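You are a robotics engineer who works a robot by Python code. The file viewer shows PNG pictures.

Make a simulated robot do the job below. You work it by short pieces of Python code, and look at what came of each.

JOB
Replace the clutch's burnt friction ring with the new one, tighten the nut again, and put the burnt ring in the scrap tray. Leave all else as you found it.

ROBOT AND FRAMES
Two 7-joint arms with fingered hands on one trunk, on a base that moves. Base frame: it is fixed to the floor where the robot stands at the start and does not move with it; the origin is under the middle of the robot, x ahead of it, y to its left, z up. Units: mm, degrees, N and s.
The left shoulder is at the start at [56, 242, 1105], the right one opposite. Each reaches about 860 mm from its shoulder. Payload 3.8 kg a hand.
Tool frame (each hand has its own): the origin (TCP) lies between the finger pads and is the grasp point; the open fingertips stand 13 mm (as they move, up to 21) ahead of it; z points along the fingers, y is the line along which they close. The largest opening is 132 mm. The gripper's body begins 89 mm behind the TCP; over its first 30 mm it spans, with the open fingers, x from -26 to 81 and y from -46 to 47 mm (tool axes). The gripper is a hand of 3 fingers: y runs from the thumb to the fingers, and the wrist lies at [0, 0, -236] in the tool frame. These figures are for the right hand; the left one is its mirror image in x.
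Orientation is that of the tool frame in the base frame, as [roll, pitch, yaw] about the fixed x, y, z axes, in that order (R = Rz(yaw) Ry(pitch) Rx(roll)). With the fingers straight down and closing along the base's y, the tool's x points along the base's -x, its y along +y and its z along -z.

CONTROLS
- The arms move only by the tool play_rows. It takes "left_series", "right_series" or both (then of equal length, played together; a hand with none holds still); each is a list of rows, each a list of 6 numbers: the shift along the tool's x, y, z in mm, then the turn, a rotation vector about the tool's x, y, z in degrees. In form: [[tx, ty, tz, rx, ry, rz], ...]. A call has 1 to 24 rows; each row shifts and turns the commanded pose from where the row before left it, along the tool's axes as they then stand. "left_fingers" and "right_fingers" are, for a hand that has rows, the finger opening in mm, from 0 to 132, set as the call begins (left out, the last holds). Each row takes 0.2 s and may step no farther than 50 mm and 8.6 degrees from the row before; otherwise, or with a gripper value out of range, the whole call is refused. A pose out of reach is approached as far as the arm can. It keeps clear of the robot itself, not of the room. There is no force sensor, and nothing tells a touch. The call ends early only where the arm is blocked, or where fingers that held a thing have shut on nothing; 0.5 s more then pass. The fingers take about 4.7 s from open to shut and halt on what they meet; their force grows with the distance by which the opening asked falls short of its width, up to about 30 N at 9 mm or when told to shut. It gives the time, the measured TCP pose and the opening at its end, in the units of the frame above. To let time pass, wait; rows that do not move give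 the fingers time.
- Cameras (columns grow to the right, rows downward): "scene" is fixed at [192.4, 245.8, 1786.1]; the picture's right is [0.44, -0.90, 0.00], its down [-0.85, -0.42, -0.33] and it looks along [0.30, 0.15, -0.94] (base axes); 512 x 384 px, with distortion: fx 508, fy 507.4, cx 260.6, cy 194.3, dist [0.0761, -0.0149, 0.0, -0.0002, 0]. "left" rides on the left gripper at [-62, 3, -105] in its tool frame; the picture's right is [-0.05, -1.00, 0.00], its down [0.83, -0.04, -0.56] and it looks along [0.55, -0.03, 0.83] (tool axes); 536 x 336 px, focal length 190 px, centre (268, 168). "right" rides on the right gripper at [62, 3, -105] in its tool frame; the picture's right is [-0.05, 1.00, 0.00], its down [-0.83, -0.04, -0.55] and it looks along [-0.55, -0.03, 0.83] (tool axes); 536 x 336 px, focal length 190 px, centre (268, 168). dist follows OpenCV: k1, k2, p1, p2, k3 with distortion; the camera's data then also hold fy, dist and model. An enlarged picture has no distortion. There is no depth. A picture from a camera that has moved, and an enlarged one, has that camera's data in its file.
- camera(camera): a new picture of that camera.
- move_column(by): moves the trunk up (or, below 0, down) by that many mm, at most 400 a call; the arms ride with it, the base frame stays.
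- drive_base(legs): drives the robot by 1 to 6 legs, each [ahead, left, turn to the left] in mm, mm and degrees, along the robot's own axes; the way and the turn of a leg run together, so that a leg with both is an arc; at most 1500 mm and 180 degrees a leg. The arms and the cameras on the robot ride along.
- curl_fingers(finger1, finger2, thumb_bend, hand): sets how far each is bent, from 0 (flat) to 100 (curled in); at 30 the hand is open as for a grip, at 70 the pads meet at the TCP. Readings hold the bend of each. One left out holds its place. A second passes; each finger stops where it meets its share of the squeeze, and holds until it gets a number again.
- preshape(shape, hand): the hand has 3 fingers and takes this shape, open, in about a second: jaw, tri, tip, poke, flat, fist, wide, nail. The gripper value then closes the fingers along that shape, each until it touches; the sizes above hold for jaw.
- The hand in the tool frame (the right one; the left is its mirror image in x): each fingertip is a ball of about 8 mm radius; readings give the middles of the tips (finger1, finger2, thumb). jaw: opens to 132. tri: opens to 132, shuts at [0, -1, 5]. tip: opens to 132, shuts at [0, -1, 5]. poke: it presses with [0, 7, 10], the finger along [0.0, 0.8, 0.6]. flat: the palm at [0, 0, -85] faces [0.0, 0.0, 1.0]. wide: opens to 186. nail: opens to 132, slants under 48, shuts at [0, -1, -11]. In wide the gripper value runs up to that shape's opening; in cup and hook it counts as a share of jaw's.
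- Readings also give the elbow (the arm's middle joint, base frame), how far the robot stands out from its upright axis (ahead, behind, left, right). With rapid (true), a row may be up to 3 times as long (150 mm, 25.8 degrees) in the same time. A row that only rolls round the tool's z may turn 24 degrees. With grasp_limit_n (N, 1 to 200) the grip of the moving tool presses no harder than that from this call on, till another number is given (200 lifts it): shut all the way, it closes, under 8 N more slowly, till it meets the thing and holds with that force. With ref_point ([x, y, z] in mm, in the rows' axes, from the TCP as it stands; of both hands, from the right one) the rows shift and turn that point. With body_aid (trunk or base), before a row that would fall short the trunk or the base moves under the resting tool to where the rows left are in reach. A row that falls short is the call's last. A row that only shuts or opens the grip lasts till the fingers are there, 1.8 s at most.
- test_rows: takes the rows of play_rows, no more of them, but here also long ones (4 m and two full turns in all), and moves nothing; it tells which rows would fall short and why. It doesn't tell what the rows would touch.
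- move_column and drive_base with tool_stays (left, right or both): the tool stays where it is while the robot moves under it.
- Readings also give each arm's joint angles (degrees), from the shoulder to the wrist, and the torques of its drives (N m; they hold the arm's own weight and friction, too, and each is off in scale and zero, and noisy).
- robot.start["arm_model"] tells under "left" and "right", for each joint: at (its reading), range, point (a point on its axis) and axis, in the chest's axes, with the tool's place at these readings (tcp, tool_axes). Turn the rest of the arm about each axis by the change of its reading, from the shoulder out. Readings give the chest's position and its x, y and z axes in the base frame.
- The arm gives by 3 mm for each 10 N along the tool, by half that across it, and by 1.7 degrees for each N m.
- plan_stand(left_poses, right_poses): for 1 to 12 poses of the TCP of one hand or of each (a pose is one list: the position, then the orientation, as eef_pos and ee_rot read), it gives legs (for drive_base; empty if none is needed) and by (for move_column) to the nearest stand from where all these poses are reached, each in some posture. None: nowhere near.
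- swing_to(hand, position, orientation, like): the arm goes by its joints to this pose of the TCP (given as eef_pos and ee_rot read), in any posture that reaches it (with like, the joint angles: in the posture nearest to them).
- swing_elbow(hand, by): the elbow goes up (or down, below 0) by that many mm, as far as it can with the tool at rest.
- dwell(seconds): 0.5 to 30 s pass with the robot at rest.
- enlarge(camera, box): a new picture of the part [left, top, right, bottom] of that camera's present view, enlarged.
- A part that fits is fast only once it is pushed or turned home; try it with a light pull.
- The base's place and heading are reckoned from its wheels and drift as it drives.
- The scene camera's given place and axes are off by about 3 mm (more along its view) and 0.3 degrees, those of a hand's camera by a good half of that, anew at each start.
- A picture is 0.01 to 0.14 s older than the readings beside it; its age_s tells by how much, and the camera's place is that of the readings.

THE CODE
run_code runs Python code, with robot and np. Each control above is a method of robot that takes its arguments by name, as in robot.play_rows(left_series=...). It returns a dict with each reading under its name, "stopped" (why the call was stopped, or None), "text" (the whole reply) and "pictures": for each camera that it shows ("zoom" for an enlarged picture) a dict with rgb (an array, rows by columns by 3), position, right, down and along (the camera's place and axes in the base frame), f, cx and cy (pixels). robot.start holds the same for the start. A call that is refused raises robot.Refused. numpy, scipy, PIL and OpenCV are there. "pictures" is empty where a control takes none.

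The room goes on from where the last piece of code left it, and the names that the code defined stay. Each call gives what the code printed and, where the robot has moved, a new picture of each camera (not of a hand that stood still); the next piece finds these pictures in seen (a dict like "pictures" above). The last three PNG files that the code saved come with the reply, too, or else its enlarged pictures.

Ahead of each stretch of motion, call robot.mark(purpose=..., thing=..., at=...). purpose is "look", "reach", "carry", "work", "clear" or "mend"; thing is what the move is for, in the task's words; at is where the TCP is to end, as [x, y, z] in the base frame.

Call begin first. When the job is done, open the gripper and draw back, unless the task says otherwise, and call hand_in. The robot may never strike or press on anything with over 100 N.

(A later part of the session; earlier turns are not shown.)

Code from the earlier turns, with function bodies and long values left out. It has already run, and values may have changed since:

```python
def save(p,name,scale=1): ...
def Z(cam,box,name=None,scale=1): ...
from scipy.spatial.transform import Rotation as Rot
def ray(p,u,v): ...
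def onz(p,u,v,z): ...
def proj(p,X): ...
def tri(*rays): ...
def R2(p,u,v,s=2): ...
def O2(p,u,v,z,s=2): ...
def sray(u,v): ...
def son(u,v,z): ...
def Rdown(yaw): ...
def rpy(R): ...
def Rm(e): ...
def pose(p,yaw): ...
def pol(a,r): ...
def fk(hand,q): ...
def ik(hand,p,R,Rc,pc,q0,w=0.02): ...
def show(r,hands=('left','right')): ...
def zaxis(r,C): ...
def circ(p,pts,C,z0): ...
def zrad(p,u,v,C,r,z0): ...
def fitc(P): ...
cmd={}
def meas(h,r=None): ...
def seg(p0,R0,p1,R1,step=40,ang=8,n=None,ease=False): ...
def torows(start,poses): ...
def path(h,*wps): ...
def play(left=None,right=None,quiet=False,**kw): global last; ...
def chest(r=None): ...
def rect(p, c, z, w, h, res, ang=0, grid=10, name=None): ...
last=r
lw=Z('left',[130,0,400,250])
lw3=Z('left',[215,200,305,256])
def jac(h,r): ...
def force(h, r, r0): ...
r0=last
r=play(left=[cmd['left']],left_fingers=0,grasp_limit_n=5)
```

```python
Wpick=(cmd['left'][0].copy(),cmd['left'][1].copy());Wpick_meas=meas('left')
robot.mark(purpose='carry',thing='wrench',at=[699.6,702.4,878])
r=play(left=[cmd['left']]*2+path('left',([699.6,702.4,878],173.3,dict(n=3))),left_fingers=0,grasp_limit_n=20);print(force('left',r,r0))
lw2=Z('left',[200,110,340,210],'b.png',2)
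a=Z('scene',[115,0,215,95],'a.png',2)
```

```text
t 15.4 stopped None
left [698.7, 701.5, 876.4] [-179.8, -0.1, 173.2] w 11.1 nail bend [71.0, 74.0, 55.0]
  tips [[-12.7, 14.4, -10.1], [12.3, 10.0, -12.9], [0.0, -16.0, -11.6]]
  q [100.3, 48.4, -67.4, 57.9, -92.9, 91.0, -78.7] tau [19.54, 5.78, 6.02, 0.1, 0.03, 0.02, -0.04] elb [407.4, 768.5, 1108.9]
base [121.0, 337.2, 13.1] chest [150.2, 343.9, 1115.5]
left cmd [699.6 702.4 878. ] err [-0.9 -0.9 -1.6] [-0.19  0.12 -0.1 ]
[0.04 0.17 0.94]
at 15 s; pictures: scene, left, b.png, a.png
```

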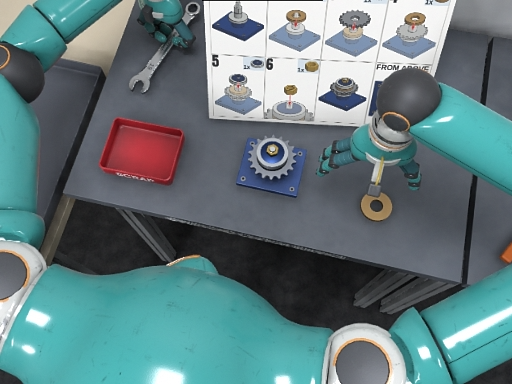

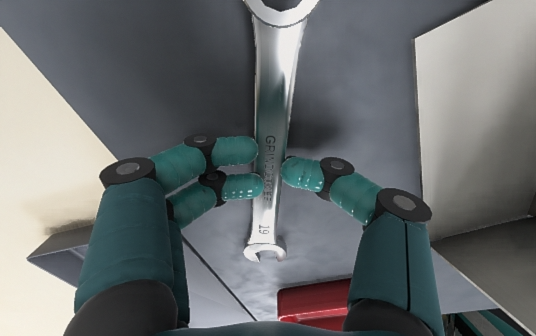

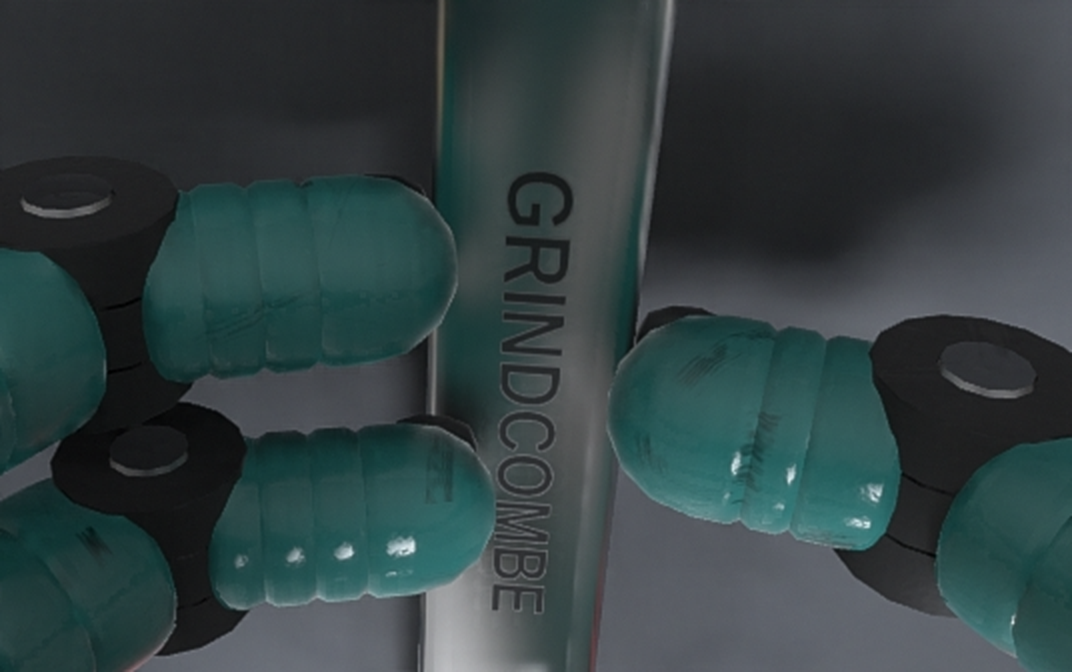

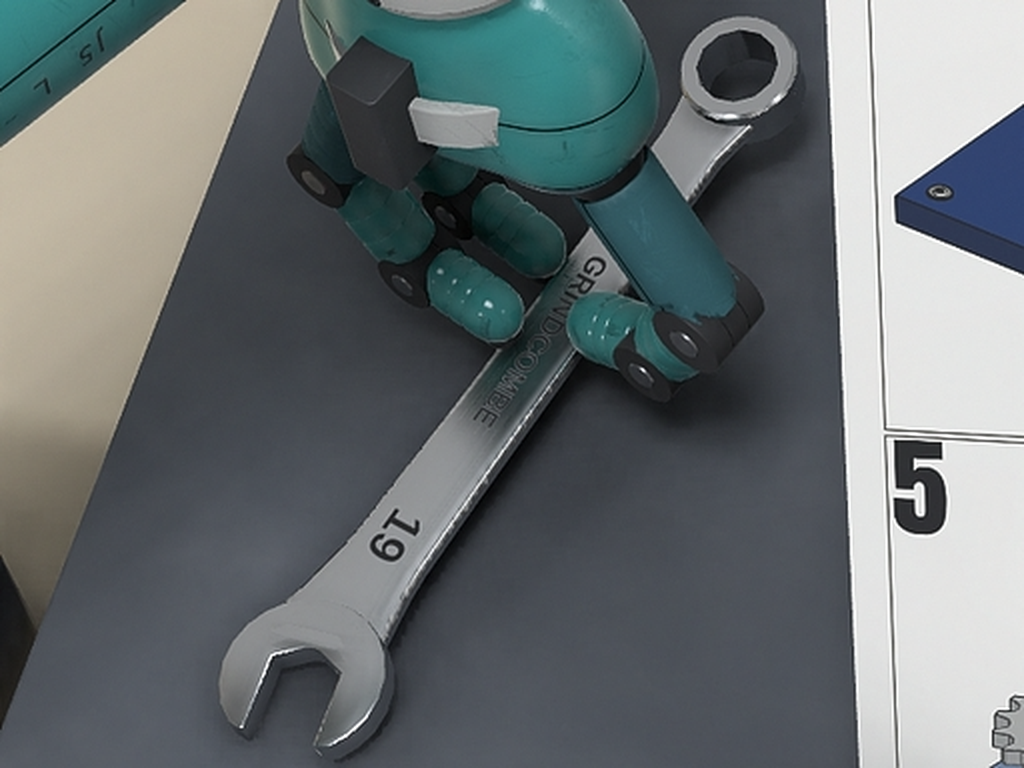

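```python
robot.mark(purpose='mend',thing='wrench',at=[699.6,702.4,860.5])
r=play(left=path('left',([699.6,702.8,860.5],173.3,dict(n=3))),quiet=True)
r=play(left=[cmd['left']]*3+path('left',([697,703.5,893],173.3,dict(n=2))),left_fingers=32,quiet=True)
r=robot.preshape(shape='jaw',hand='left');last=r
r=play(left=path('left',([697,703,890],173.3,dict(n=8))),left_fingers=27)
lw=Z('left',[130,0,400,280]);rect(lw,[679.4,700.5],867.5,260,70,0.2,-5.8,name='a.png');
lw2=Z('left',[200,100,340,200],'b.png',2)
a=Z('scene',[115,0,215,95],'c.png',2)
```

```text
t 23.8 stopped None
left [695.3, 702.2, 889.5] [-179.7, 0.0, 173.1] w 27.3 jaw bend [62.0, 62.0, 62.0]
  tips [[-11.7, 20.9, 5.8], [12.2, 20.6, 4.3], [0.3, -21.6, 4.6]]
  q [101.1, 49.5, -67.0, 59.4, -92.4, 92.2, -78.0] tau [18.65, 5.89, 5.6, 0.37, 0.04, 0.01, 0.01] elb [404.1, 768.3, 1113.8]
base [121.0, 337.2, 13.1] chest [150.2, 342.9, 1114.1]
left cmd [697. 703. 890.] err [-1.7 -0.8 -0.5] [-0.3   0.04 -0.2 ]
at 24 s; pictures: scene, left, a.png, b.png, c.png
```

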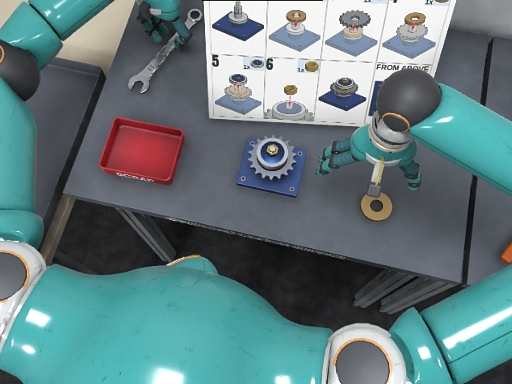

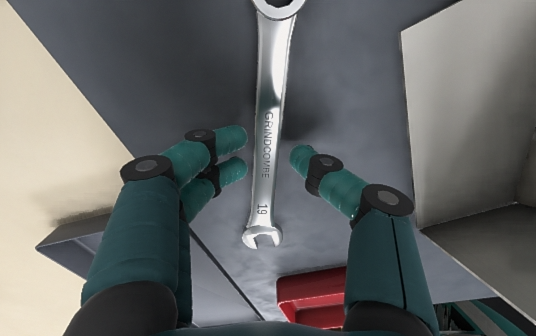

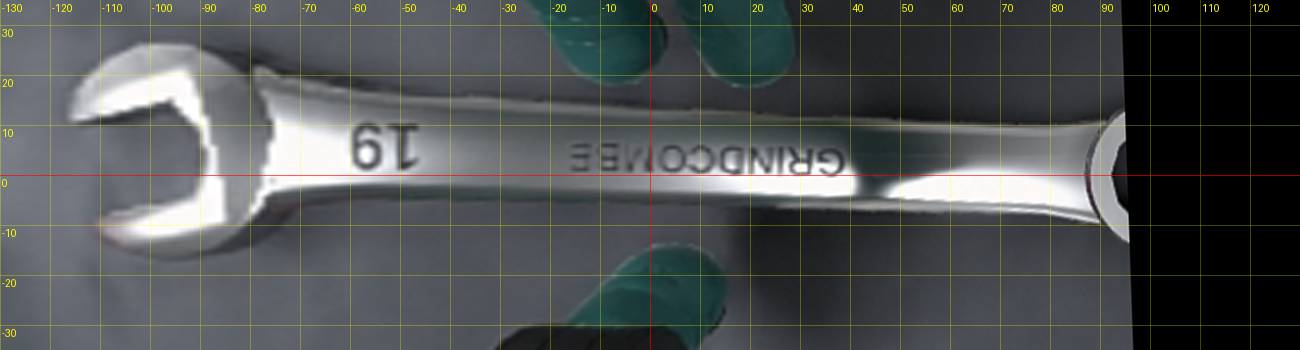

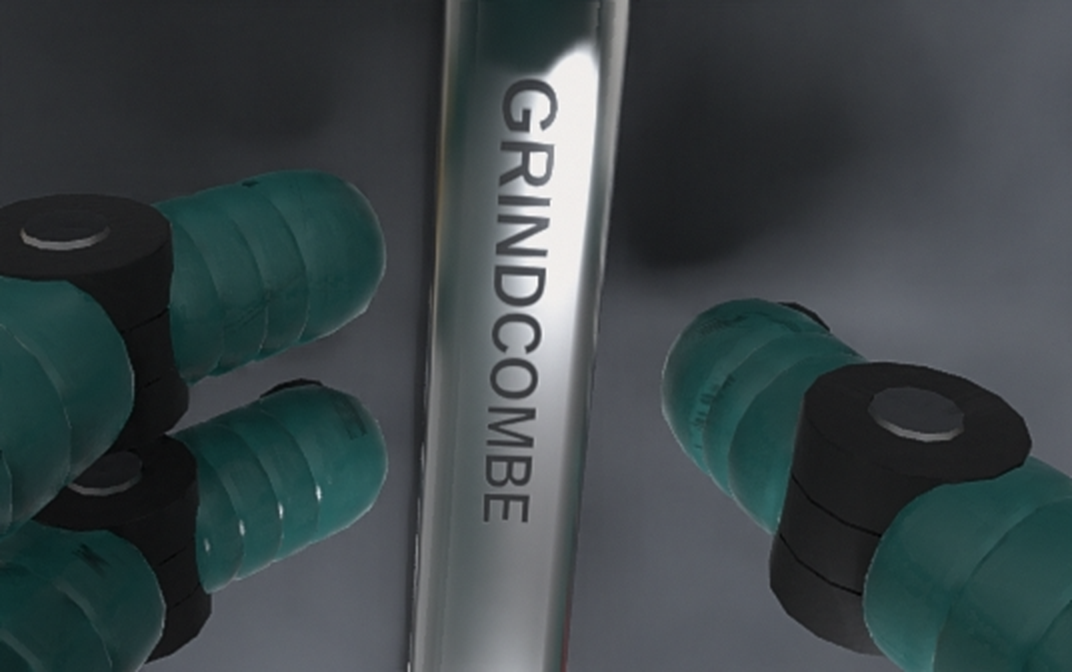

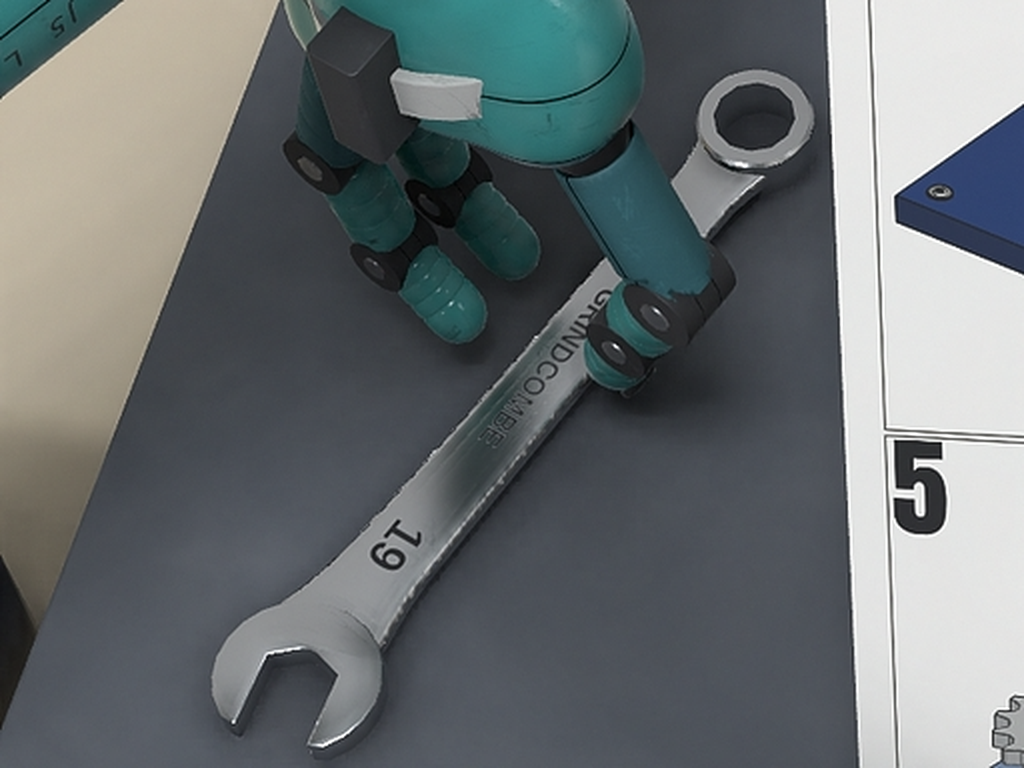

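```python
r0=last
robot.mark(purpose='reach',thing='wrench',at=[697,703,873])
r=play(left=path('left',([697,703,876],172.7,dict(n=2)),([697,703,872],172.7,dict(n=2))));print(force('left',r,r0))
r=play(left=[cmd['left']],left_fingers=0,grasp_limit_n=20);print(force('left',r,r0))
lw2=Z('left',[200,100,340,200],'b.png',2)
a=Z('scene',[135,20,205,75],'a.png',2)
```

```text
t 25.0 stopped None
left [697.3, 702.5, 874.5] [-180.0, 0.1, 172.7] w 27.8 jaw bend [62.0, 62.0, 62.0]
  tips [[-11.7, 20.9, 5.8], [12.2, 20.6, 4.3], [0.3, -21.6, 4.6]]
  q [99.8, 49.0, -67.4, 59.3, -93.1, 90.6, -78.5] tau [15.57, 5.38, 4.01, 0.68, 0.03, -0.45, 0.04] elb [407.9, 771.7, 1110.8]
base [121.0, 337.2, 13.1] chest [149.4, 344.1, 1116.6]
left cmd [697. 703. 872.] err [ 0.3 -0.5  2.5] [-0.01 -0.1  -0.  ]
[ 1.74 -0.38 -6.32]
t 26.5 stopped None
left [696.4, 702.9, 877.3] [179.9, 0.3, 172.6] w 14.7 jaw bend [69.0, 69.0, 67.0]
  tips [[-11.7, 11.2, 2.6], [11.9, 12.3, 3.2], [0.1, -9.7, 1.7]]
  q [99.9, 49.1, -67.3, 59.4, -93.1, 90.6, -78.5] tau [12.85, 3.61, 3.27, 1.43, 0.55, 0.04, 0.03] elb [404.7, 771.6, 1110.1]
base [121.0, 337.2, 13.1] chest [149.2, 344.0, 1116.6]
left cmd [697. 703. 872.] err [-0.6 -0.1  5.3] [ 0.06 -0.31 -0.1 ]
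[-0.87 -2.08 -9.8 ]
at 27 s; pictures: scene, left, b.png, a.png
```

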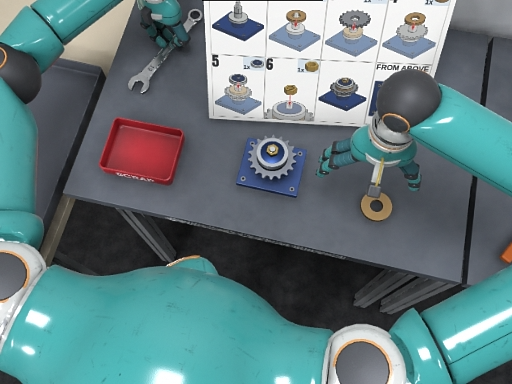

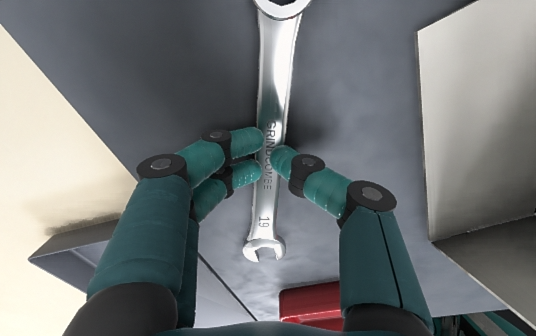

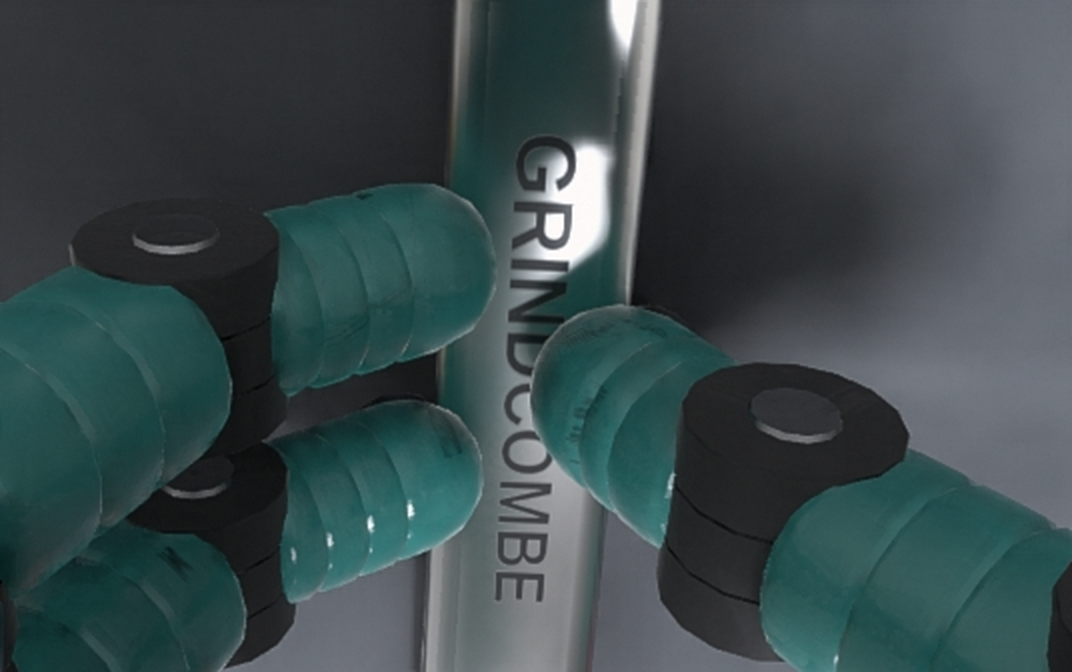

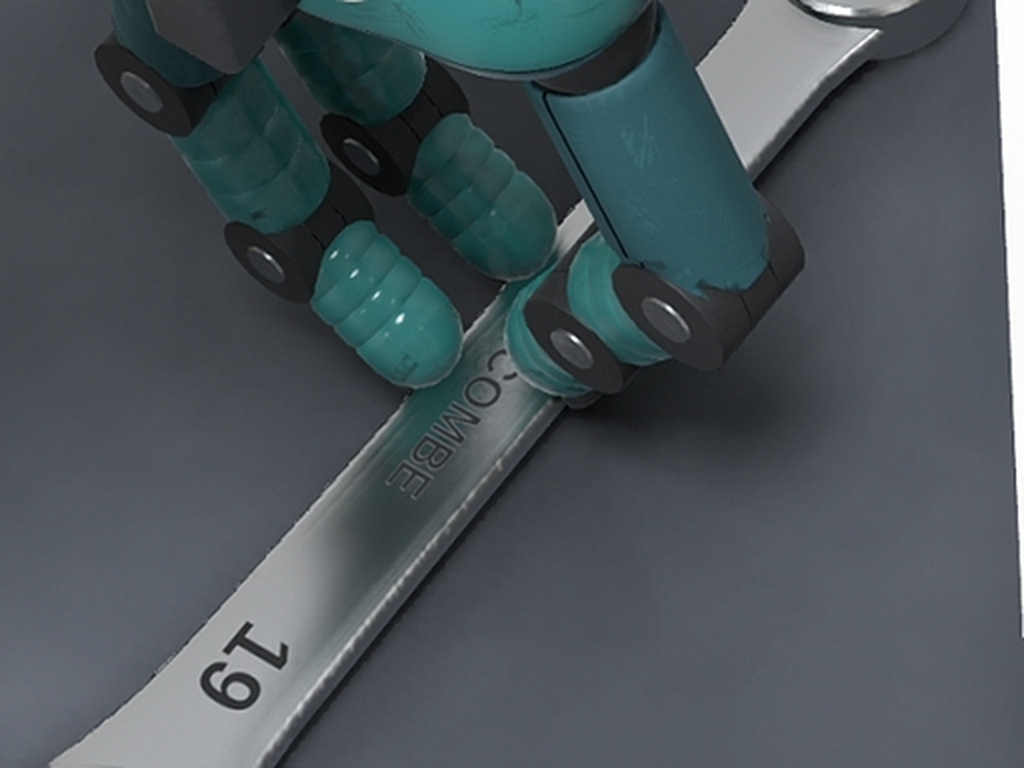

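```python
robot.mark(purpose='mend',thing='wrench',at=[677,705,858])
r=play(left=[cmd['left']]+path('left',([686,704,888],172.7,dict(n=2))),left_fingers=40,quiet=True)
r=robot.preshape(shape='nail',hand='left');last=r
r=play(left=path('left',([677,705.5,884],172.7,dict(n=6)),([677,705.5,874],172.7,dict(n=2))),left_fingers=29)
lw=Z('left',[130,0,400,290]);rect(lw,[679.4,700.5],867.5,260,70,0.2,-5.8,name='a.png');
ty=Z('scene',[92,110,192,190],'b.png',2)
```

```text
t 31.2 stopped None
left [676.5, 704.8, 873.8] [-179.8, 0.1, 172.7] w 31.8 nail bend [66.0, 66.0, 49.0]
  tips [[-11.3, 23.6, -10.8], [11.6, 22.5, -11.2], [0.1, -25.4, -12.2]]
  q [98.1, 53.0, -66.9, 67.0, -92.6, 90.6, -75.1] tau [17.54, 5.65, 6.2, 0.92, -0.01, -0.08, 0.0] elb [389.5, 788.5, 1110.2]
base [121.0, 337.2, 13.1] chest [151.4, 343.6, 1115.2]
left cmd [677.  705.5 874. ] err [-0.5 -0.7 -0.2] [-0.21 -0.07 -0.  ]
at 31 s; pictures: scene, left, a.png, b.png
```

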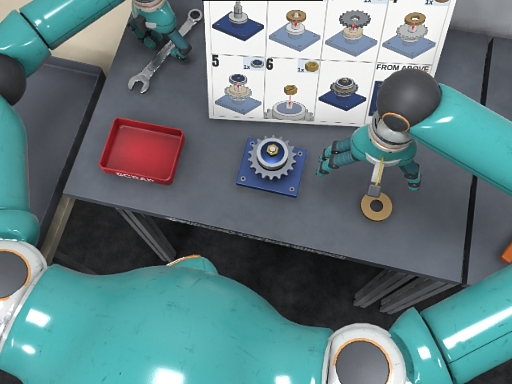

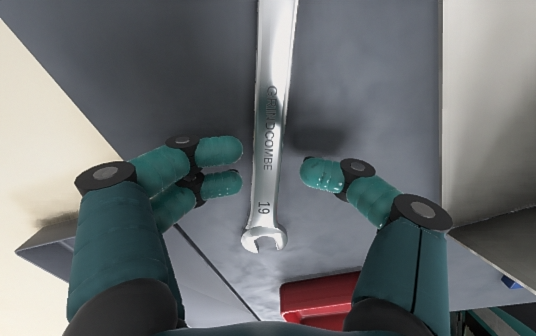

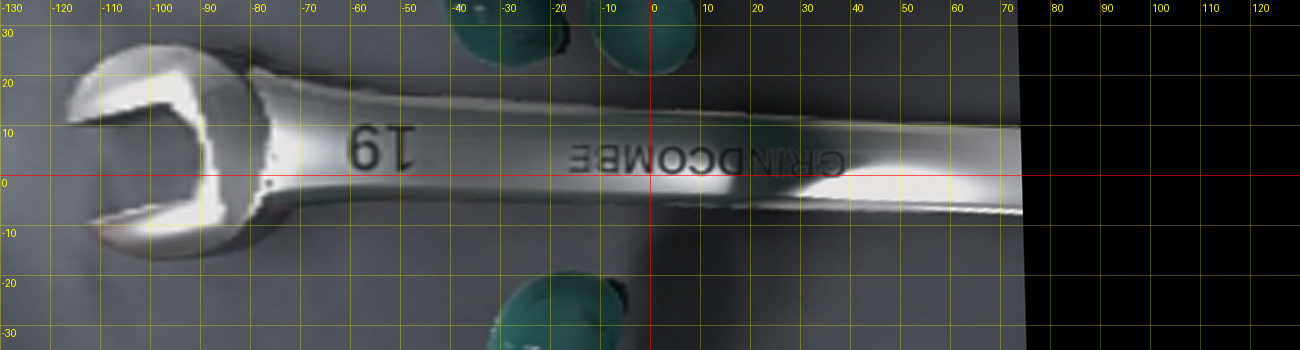

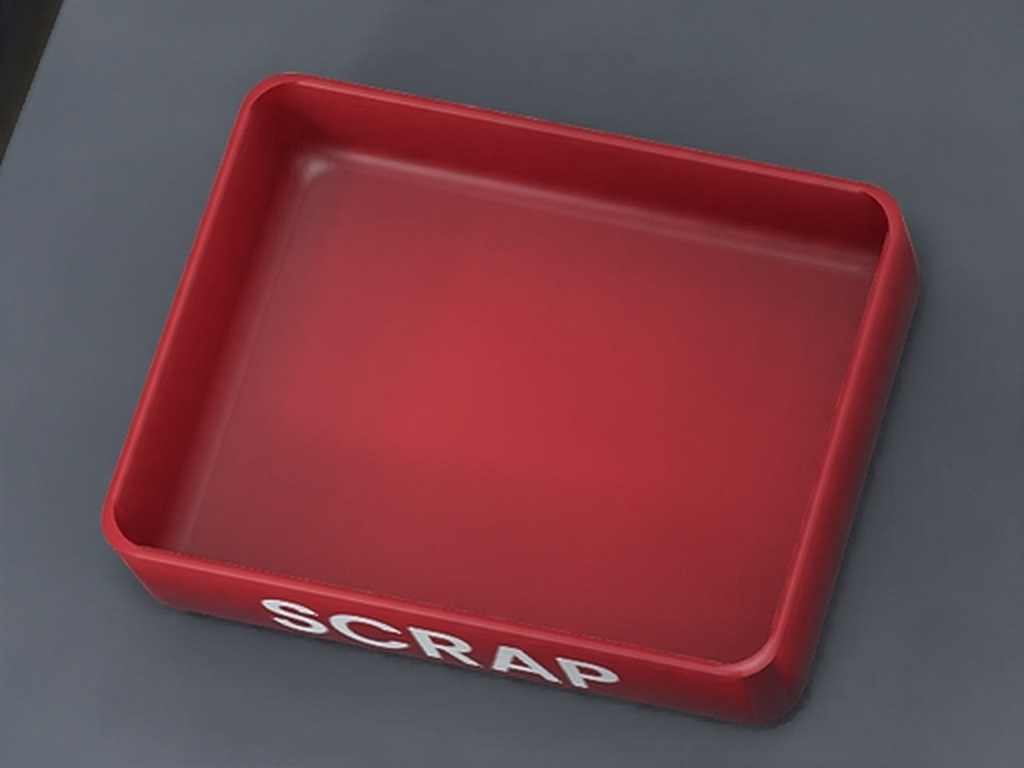

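```python
lt=Z('left',[265,260,375,330],'c.png',2)
r0=last
robot.mark(purpose='reach',thing='wrench',at=[677,705.5,858.5])
r=play(left=path('left',([677,705.7,861],172.5,dict(n=2)),([677,705.7,857.5],172.5,dict(n=1))));print(force('left',r,r0))
r=play(left=[cmd['left']],left_fingers=0,grasp_limit_n=5);print(force('left',r,r0))
robot.mark(purpose='carry',thing='wrench',at=[677,705.5,874])
r=play(left=path('left',([677,705.7,874],172.5,dict(n=3))));print(force('left',r,r0))
lw2=Z('left',[200,110,340,210],'b.png',2)
a=Z('scene',[115,0,215,95],'a.png',2)
```

```text
t 32.2 stopped None
left [676.2, 704.4, 856.9] [-179.8, 0.1, 172.7] w 31.1 nail bend [66.0, 66.0, 50.0]
  tips [[-11.8, 22.1, -11.7], [11.6, 22.5, -11.2], [0.1, -24.0, -11.3]]
  q [96.7, 52.7, -67.3, 67.1, -93.2, 89.0, -75.1] tau [17.18, 6.17, 5.86, 0.42, 0.0, -0.12, -0.02] elb [388.4, 788.9, 1099.4]
base [121.0, 337.2, 13.1] chest [151.3, 343.5, 1115.2]
left cmd [677.  705.7 857.5] err [-0.8 -1.3 -0.6] [-0.21 -0.07  0.2 ]
[ 0.14  0.3  -0.71]
t 33.4 stopped None
left [676.3, 704.6, 856.6] [-179.8, 0.1, 172.7] w 17.2 nail bend [72.0, 71.0, 53.0]
  tips [[-12.3, 15.2, -11.3], [11.7, 15.4, -11.1], [-0.2, -18.8, -11.5]]
  q [96.7, 52.7, -67.3, 67.1, -93.2, 89.0, -75.1] tau [17.59, 5.68, 6.36, 0.65, 0.13, -0.1, 0.04] elb [388.4, 788.9, 1099.4]
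base [121.0, 337.2, 13.1] chest [151.5, 343.6, 1115.1]
left cmd [677.  705.7 857.5] err [-0.7 -1.1 -0.9] [-0.21 -0.07  0.2 ]
[-0.11 -0.33  0.25]
STOPPED t: 34.6
left_eef_pos: [675.6, 704.6, 873.1]
left_ee_rot: [-179.8, 0.1, 172.7]
left_width: 2.3
left_shape: nail
left_bend: [75.0, 74.0, 88.0]
left_fingertips: [[-11.8, 6.4, -10.4], [11.5, 8.4, -11.7], [0.0, -11.1, -12.0]]
left_joint angles: [97.9, 53.3, -66.8, 67.6, -92.6, 90.5, -74.9]
left_joint torques: [17.59, 5.67, 5.98, 0.34, 0.04, -0.01, 0.02]
left_elbow: [391.9, 791.7, 1106.5]
right_eef_pos: [539.0, 219.1, 1020.0]
right_ee_rot: [-180.0, 0.1, -167.1]
right_width: 132.1
right_shape: jaw
right_bend: [30.0, 30.0, 30.0]
right_fingertips: [[12.1, 73.7, 4.6], [-11.8, 74.6, 4.3], [-0.3, -75.1, 4.3]]
right_joint angles: [107.1, 80.8, -56.9, 126.3, 111.9, -99.1, -16.2]
right_joint torques: [10.58, 2.45, 5.07, -1.91, 0.03, 0.14, 0.2]
right_elbow: [495.7, -69.0, 1197.5]
left joints allow a turn about the tool's z of: [90.0, -250.0]
trunk travel left (down, up): [-413.0, 69.0]
robot x, y, heading: [121.0, 337.2, 13.1]
stands out: [709.0, 280.0, 450.0, 546.0]
chest position: [151.4, 343.6, 1115.1]
chest axes: [[0.9032, 0.2086, -0.3751], [-0.225, 0.9744, 0.0], [0.3655, 0.0844, 0.927]]
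stopped in row 3 (left hand): the held thing left the tool; the commanded pose is now the measured one
t 34.6 stopped stopped in row 3 (left hand): the held thing left the tool; the commanded pose is now the measured one
left [675.6, 704.6, 873.1] [-179.8, 0.1, 172.7] w 2.3 nail bend [75.0, 74.0, 88.0]
  tips [[-11.8, 6.4, -10.4], [11.5, 8.4, -11.7], [0.0, -11.1, -12.0]]
  q [97.9, 53.3, -66.8, 67.6, -92.6, 90.5, -74.9] tau [17.59, 5.67, 5.98, 0.34, 0.04, -0.01, 0.02] elb [391.9, 791.7, 1106.5]
base [121.0, 337.2, 13.1] chest [151.4, 343.6, 1115.1]
left cmd [677.  705.7 874. ] err [-1.4 -1.1 -0.9] [-0.21 -0.07  0.2 ]
[-0.28  0.16 -0.1 ]
at 35 s; pictures: scene, left, c.png, b.png, a.png
```

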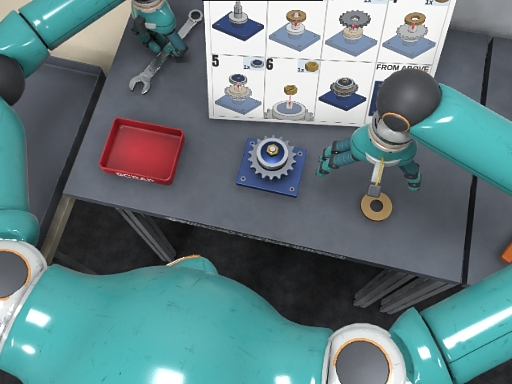

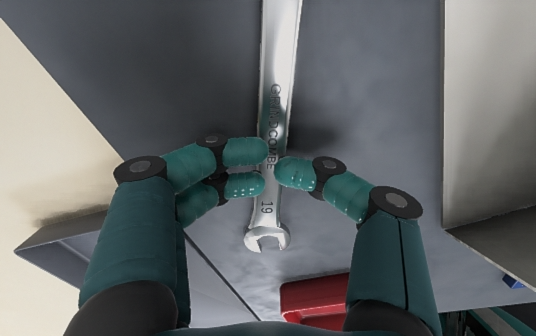

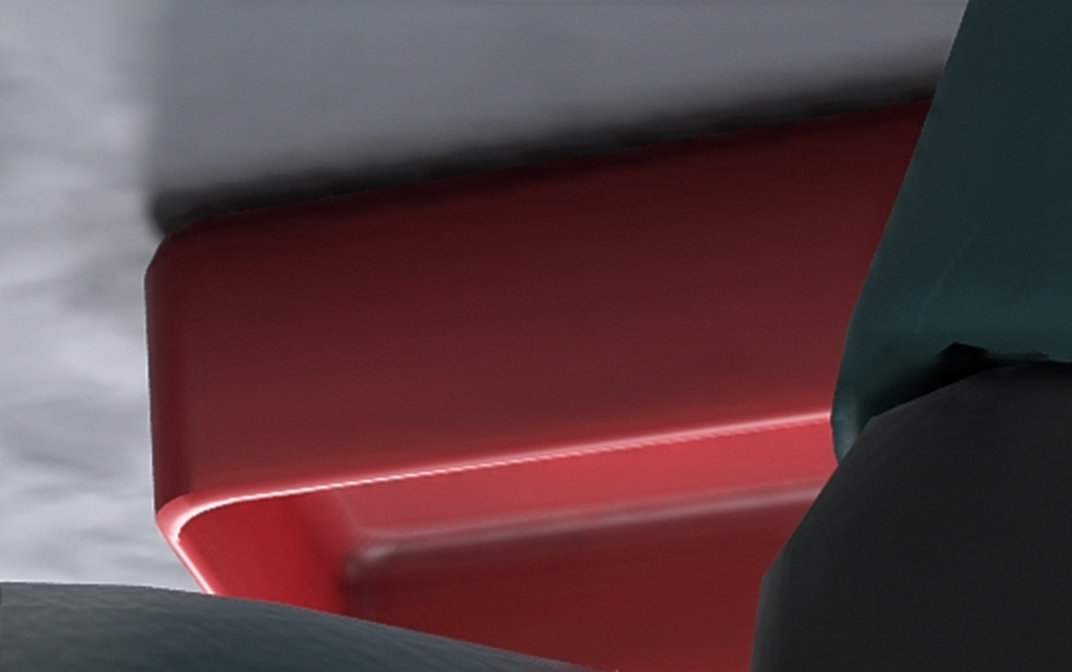

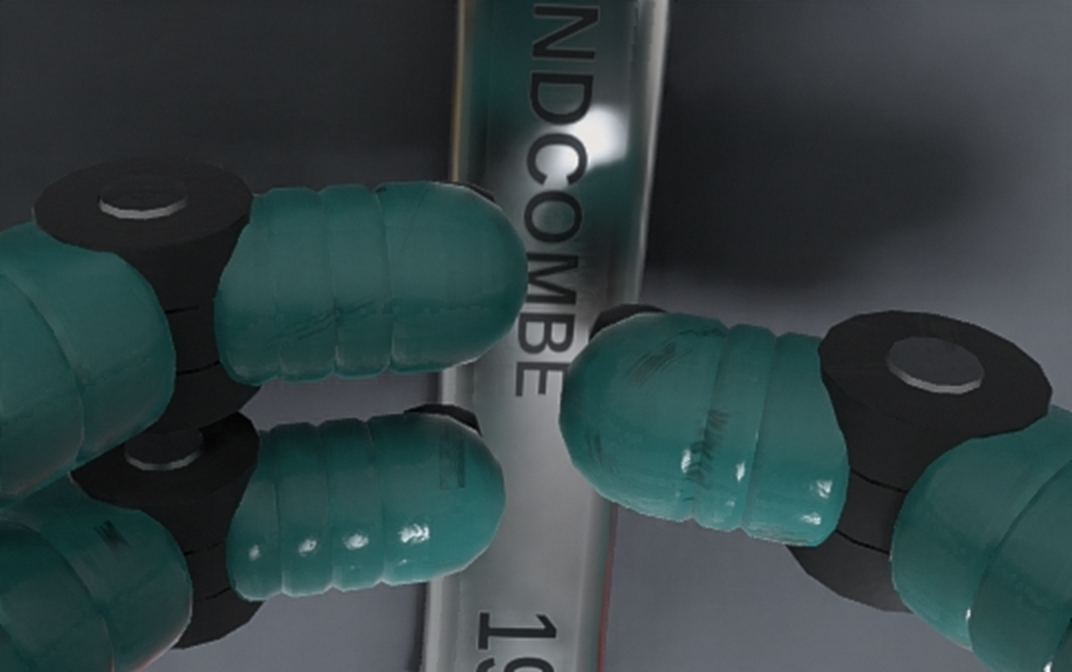

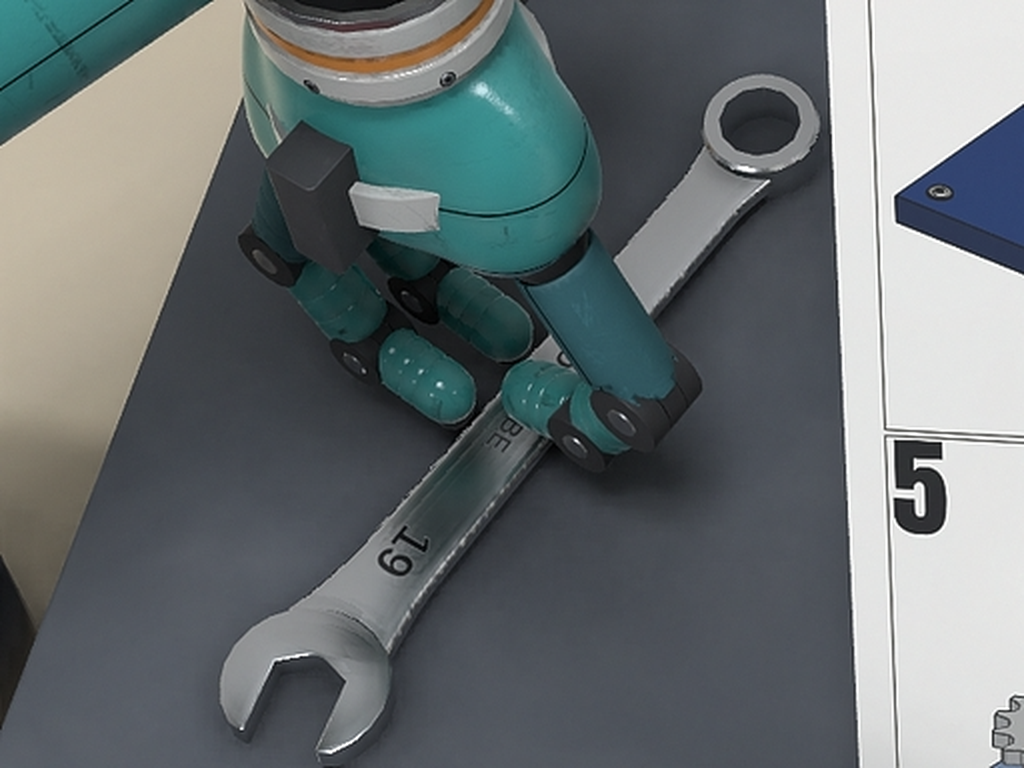

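```python
cmd['left']=meas('left')
def totool(p,h,r=None):
    m,R=meas(h,r);q=dict(p)
    q['position']=R.T@(np.array(p['position'])-m)
    for k in ('right','down','along'): q[k]=R.T@np.array(p[k])
    return q
zz=Z('left',[225,130,315,200],'a.png',2)
t=totool(zz,'left');print({k:v for k,v in t.items() if k!='rgb'})
t2=totool(lw2,'left')
for nm,(u,v),xc in (('thumb nail corner',(592,325),0),('f2 nail corner',(478,418),11.5)):
    o,d=R2(t2,u,v)
    for hw in (4,5,6): print(nm,hw,o+d*(xc-hw-o[0])/d[0])
print(proj(t2,np.array(last['left_fingertips']))*2)
# tray rim
for z in (885,890,895):
    print(z,[ (O2(ty,u,v,z)-[0.6,5.5,0])[:2]@[.973,.232] for u,v in [(400,92),(800,168)]],[O2(lt,u,v,z-2.5)[:2]@[.973,.232] for u,v in [(300,491),(800,417)]])
print([O2(lt,u,v,860)[:2]@[.973,.232] for u,v in [(300,205),(900,105)]])
print([O2(ty,u,v,893)-[0.6,5.5,0] for u,v in [(258,68),(905,188),(762,678),(95,545)]])
sz=Z('scene',[145,35,195,72],'b.png',2)
lw=Z('left',[130,0,400,290]);rect(lw,[679.4,700.5],867.5,260,70,0.2,-5.8,name='c.png');
```

```text
{'position': array([ -62.7 ,    3.51, -105.  ]), 'right': array([-0.05, -1.  ,  0.  ]), 'down': array([ 0.83, -0.04, -0.56]), 'along': array([ 0.56, -0.03,  0.83]), 'f': 911.1, 'cx': 258.4, 'cy': 182.4, 'age_s': 0.103}
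thumb nail corner 4 [-4.   -5.68 -6.58]
thumb nail corner 5 [-5.   -5.52 -8.26]
thumb nail corner 6 [-6.   -5.36 -9.94]
f2 nail corner 4 [ 7.5   4.24 -5.52]
f2 nail corner 5 [ 6.5   4.23 -6.94]
f2 nail corner 6 [ 5.5   4.22 -8.36]
[[457.27 261.6 ]
 [429.38 488.87]
 [651.77 397.65]]
885 [np.float64(645.5474017901989), np.float64(647.2505115407989)] [np.float64(610.2356763359035), np.float64(612.6612737118434)]
890 [np.float64(643.3102671670151), np.float64(645.003926746987)] [np.float64(624.4048922345473), np.float64(626.7034949834747)]
895 [np.float64(641.0731325438313), np.float64(642.7573419531749)] [np.float64(638.5741081331911), np.float64(640.7457162551059)]
[np.float64(634.0538385573371), np.float64(635.3123592790085)]
[array([490.45, 704.76, 893.  ]), array([525.38, 572.79, 893.  ]), array([420.07, 545.93, 893.  ]), array([386.06, 677.97, 893.  ])]
at 35 s; pictures: a.png, b.png, c.png
```

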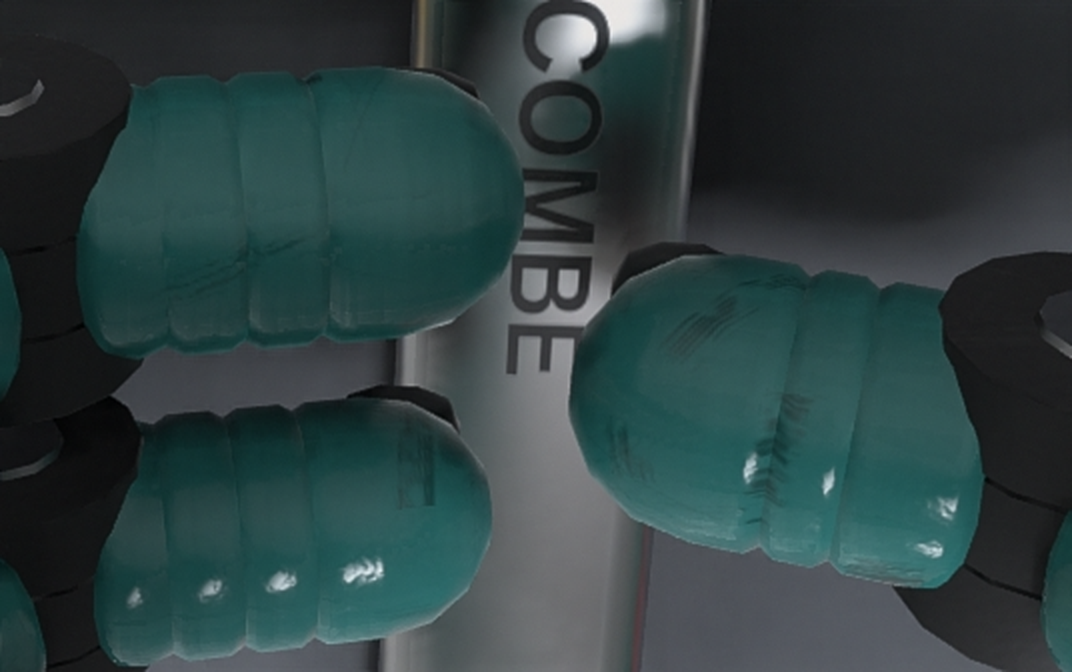

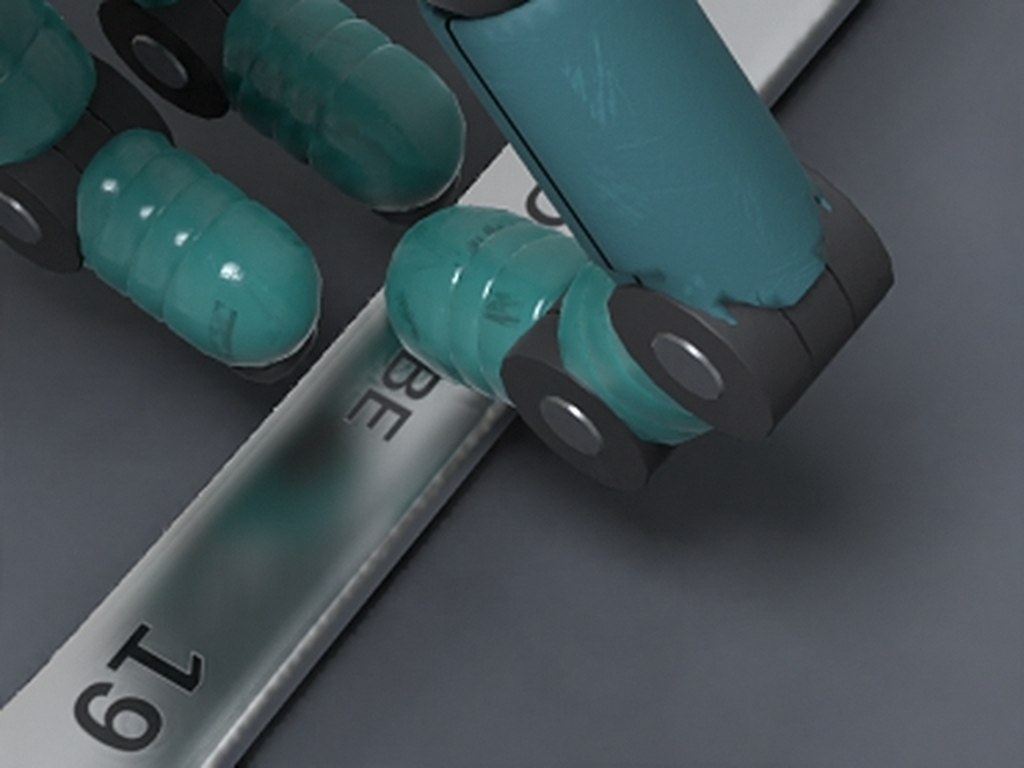

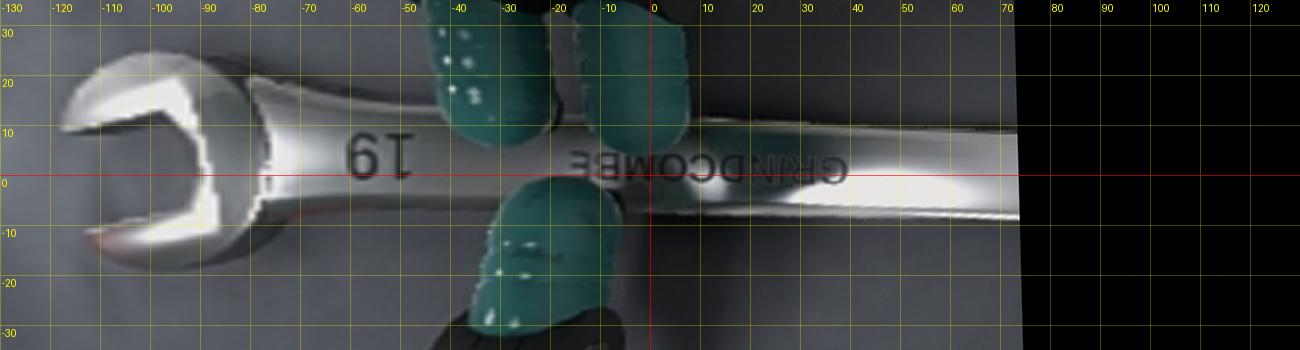

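```python
robot.mark(purpose='mend',thing='wrench',at=[583.5,714,872])
r=play(left=path('left',([630,710,884],172.8,dict(n=3)),([583.7,714.3,880],173,dict(n=3))),left_fingers=48)
lw=Z('left',[150,60,390,240],'b.png',2);rect(lw,[583.2,713.5],868,100,90,0.12,-7,name='a.png');
```

```text
t 36.3 stopped None
left [584.9, 714.8, 879.2] [-179.8, 0.2, 172.7] w 48.4 nail bend [59.0, 59.0, 42.0]
  tips [[-12.6, 31.9, -9.7], [12.1, 32.2, -10.7], [0.1, -33.3, -12.1]]
  q [91.5, 69.5, -63.9, 95.3, -89.9, 89.5, -63.7] tau [14.79, 6.17, 6.88, -0.1, 0.13, 0.11, -0.02] elb [320.8, 851.9, 1118.9]
base [121.0, 337.2, 13.1] chest [151.3, 343.6, 1115.2]
left cmd [583.7 714.3 880. ] err [ 1.2  0.5 -0.8] [-0.22 -0.17 -0.3 ]
at 36 s; pictures: scene, left, b.png, a.png
```

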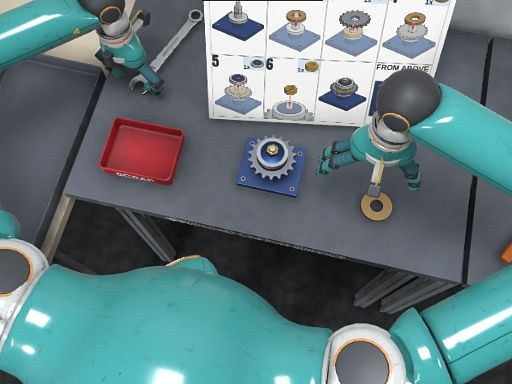

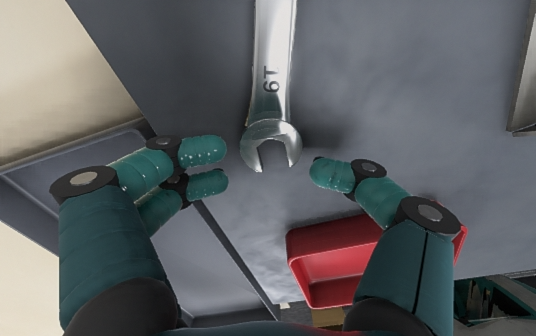

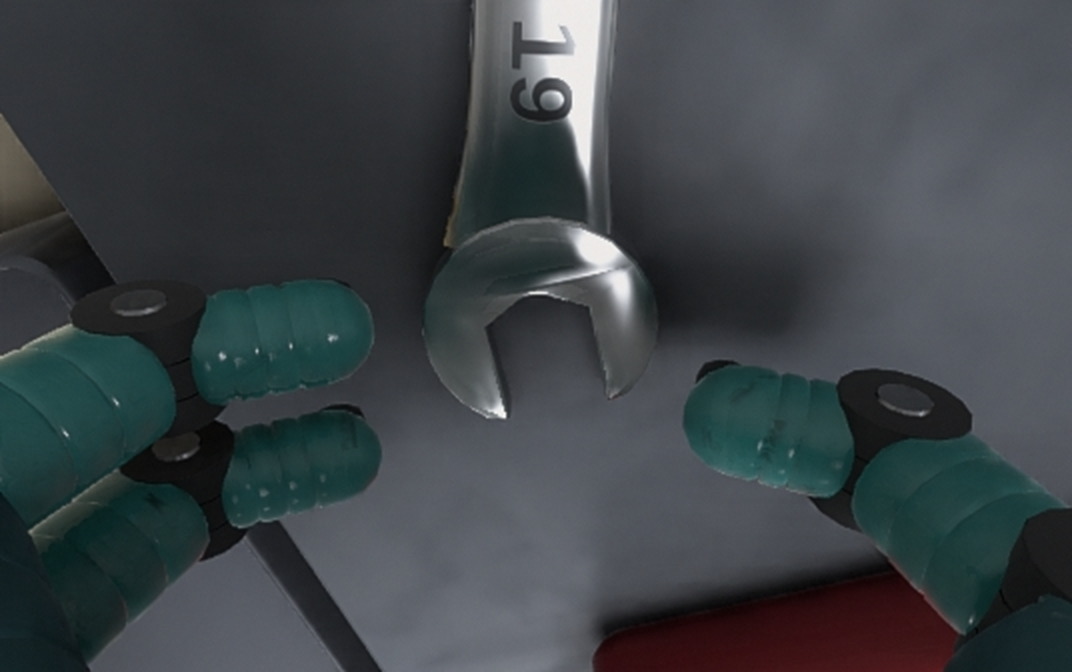

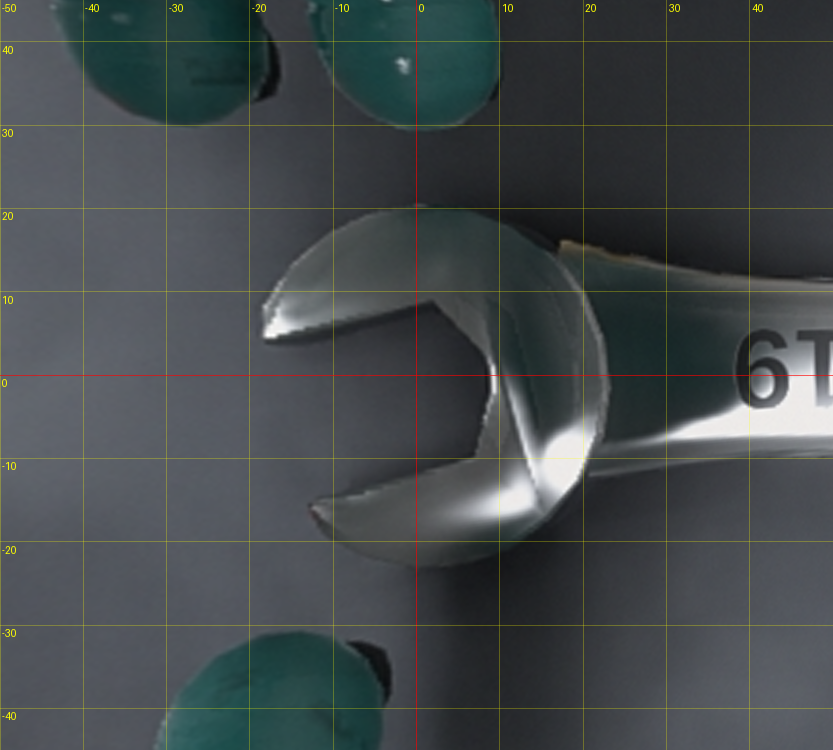

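```python
r0=last
robot.mark(purpose='reach',thing='wrench',at=[583,712,857])
r=play(left=path('left',([583,711.8,868],173,dict(n=2)),([583,711.8,855.5],173,dict(n=2))));print(force('left',r,r0))
r=play(left=[cmd['left']],left_fingers=0,grasp_limit_n=12);print(force('left',r,r0))
def Rt(yaw,tilt): return Rdown(yaw)@Rot.from_euler('y',tilt,degrees=True).as_matrix()
print(Rt(180,10))
lw=Z('left',[190,105,350,215],'b.png',2)
a=Z('scene',[110,45,180,105],'a.png',2)
PL=path('left',([583,711.8,880],Rt(173,6.3),dict(n=3)),([560,706,904],Rt(175,12.8),dict(n=4)),([470,666,904],Rt(188,12.8),dict(n=8)),([470,666,894],Rt(188,10),dict(n=3)))
print(robot.test_rows(left_series=torows(cmd['left'],PL))['text'])
```

```text
t 37.5 stopped None
left [583.7, 710.5, 858.2] [-179.9, 0.2, 172.7] w 48.6 nail bend [59.0, 59.0, 42.0]
  tips [[-11.7, 32.3, -11.4], [12.1, 32.2, -10.7], [0.1, -33.3, -12.1]]
  q [89.5, 68.5, -64.7, 95.3, -91.8, 87.4, -63.3] tau [13.44, 4.93, 5.31, 0.37, 0.17, -0.38, -0.04] elb [321.1, 853.5, 1109.1]
base [121.0, 337.2, 13.1] chest [151.1, 343.5, 1115.3]
left cmd [583.  711.8 855.5] err [ 0.7 -1.3  2.7] [-0.12 -0.19 -0.3 ]
[ 1.51 -1.32 -5.22]
t 38.8 stopped None
left [584.5, 712.7, 856.1] [-179.9, 0.2, 172.7] w 37.5 nail bend [64.0, 64.0, 46.0]
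  tips [[-12.4, 26.1, -12.3], [12.2, 27.0, -12.2], [0.9, -26.9, -12.9]]
  q [89.4, 68.5, -64.7, 95.3, -91.8, 87.3, -63.3] tau [13.24, 5.97, 6.11, 0.08, 0.19, -0.12, -0.03] elb [322.8, 853.9, 1106.9]
base [121.0, 337.2, 13.1] chest [151.3, 343.5, 1115.1]
left cmd [583.  711.8 855.5] err [1.5 0.9 0.6] [-0.12 -0.19 -0.3 ]
[ 0.58 -0.59 -3.19]
[[-0.98  0.   -0.17]
 [ 0.    1.    0.  ]
 [ 0.17  0.   -0.98]]
every row is in reach
left fingertips at the last pose, as now bent (base frame): [[481.0, 694.0, 904.0], [457.0, 691.0, 909.0], [477.0, 640.0, 907.0]]
at 39 s; pictures: scene, left, b.png, a.png
```

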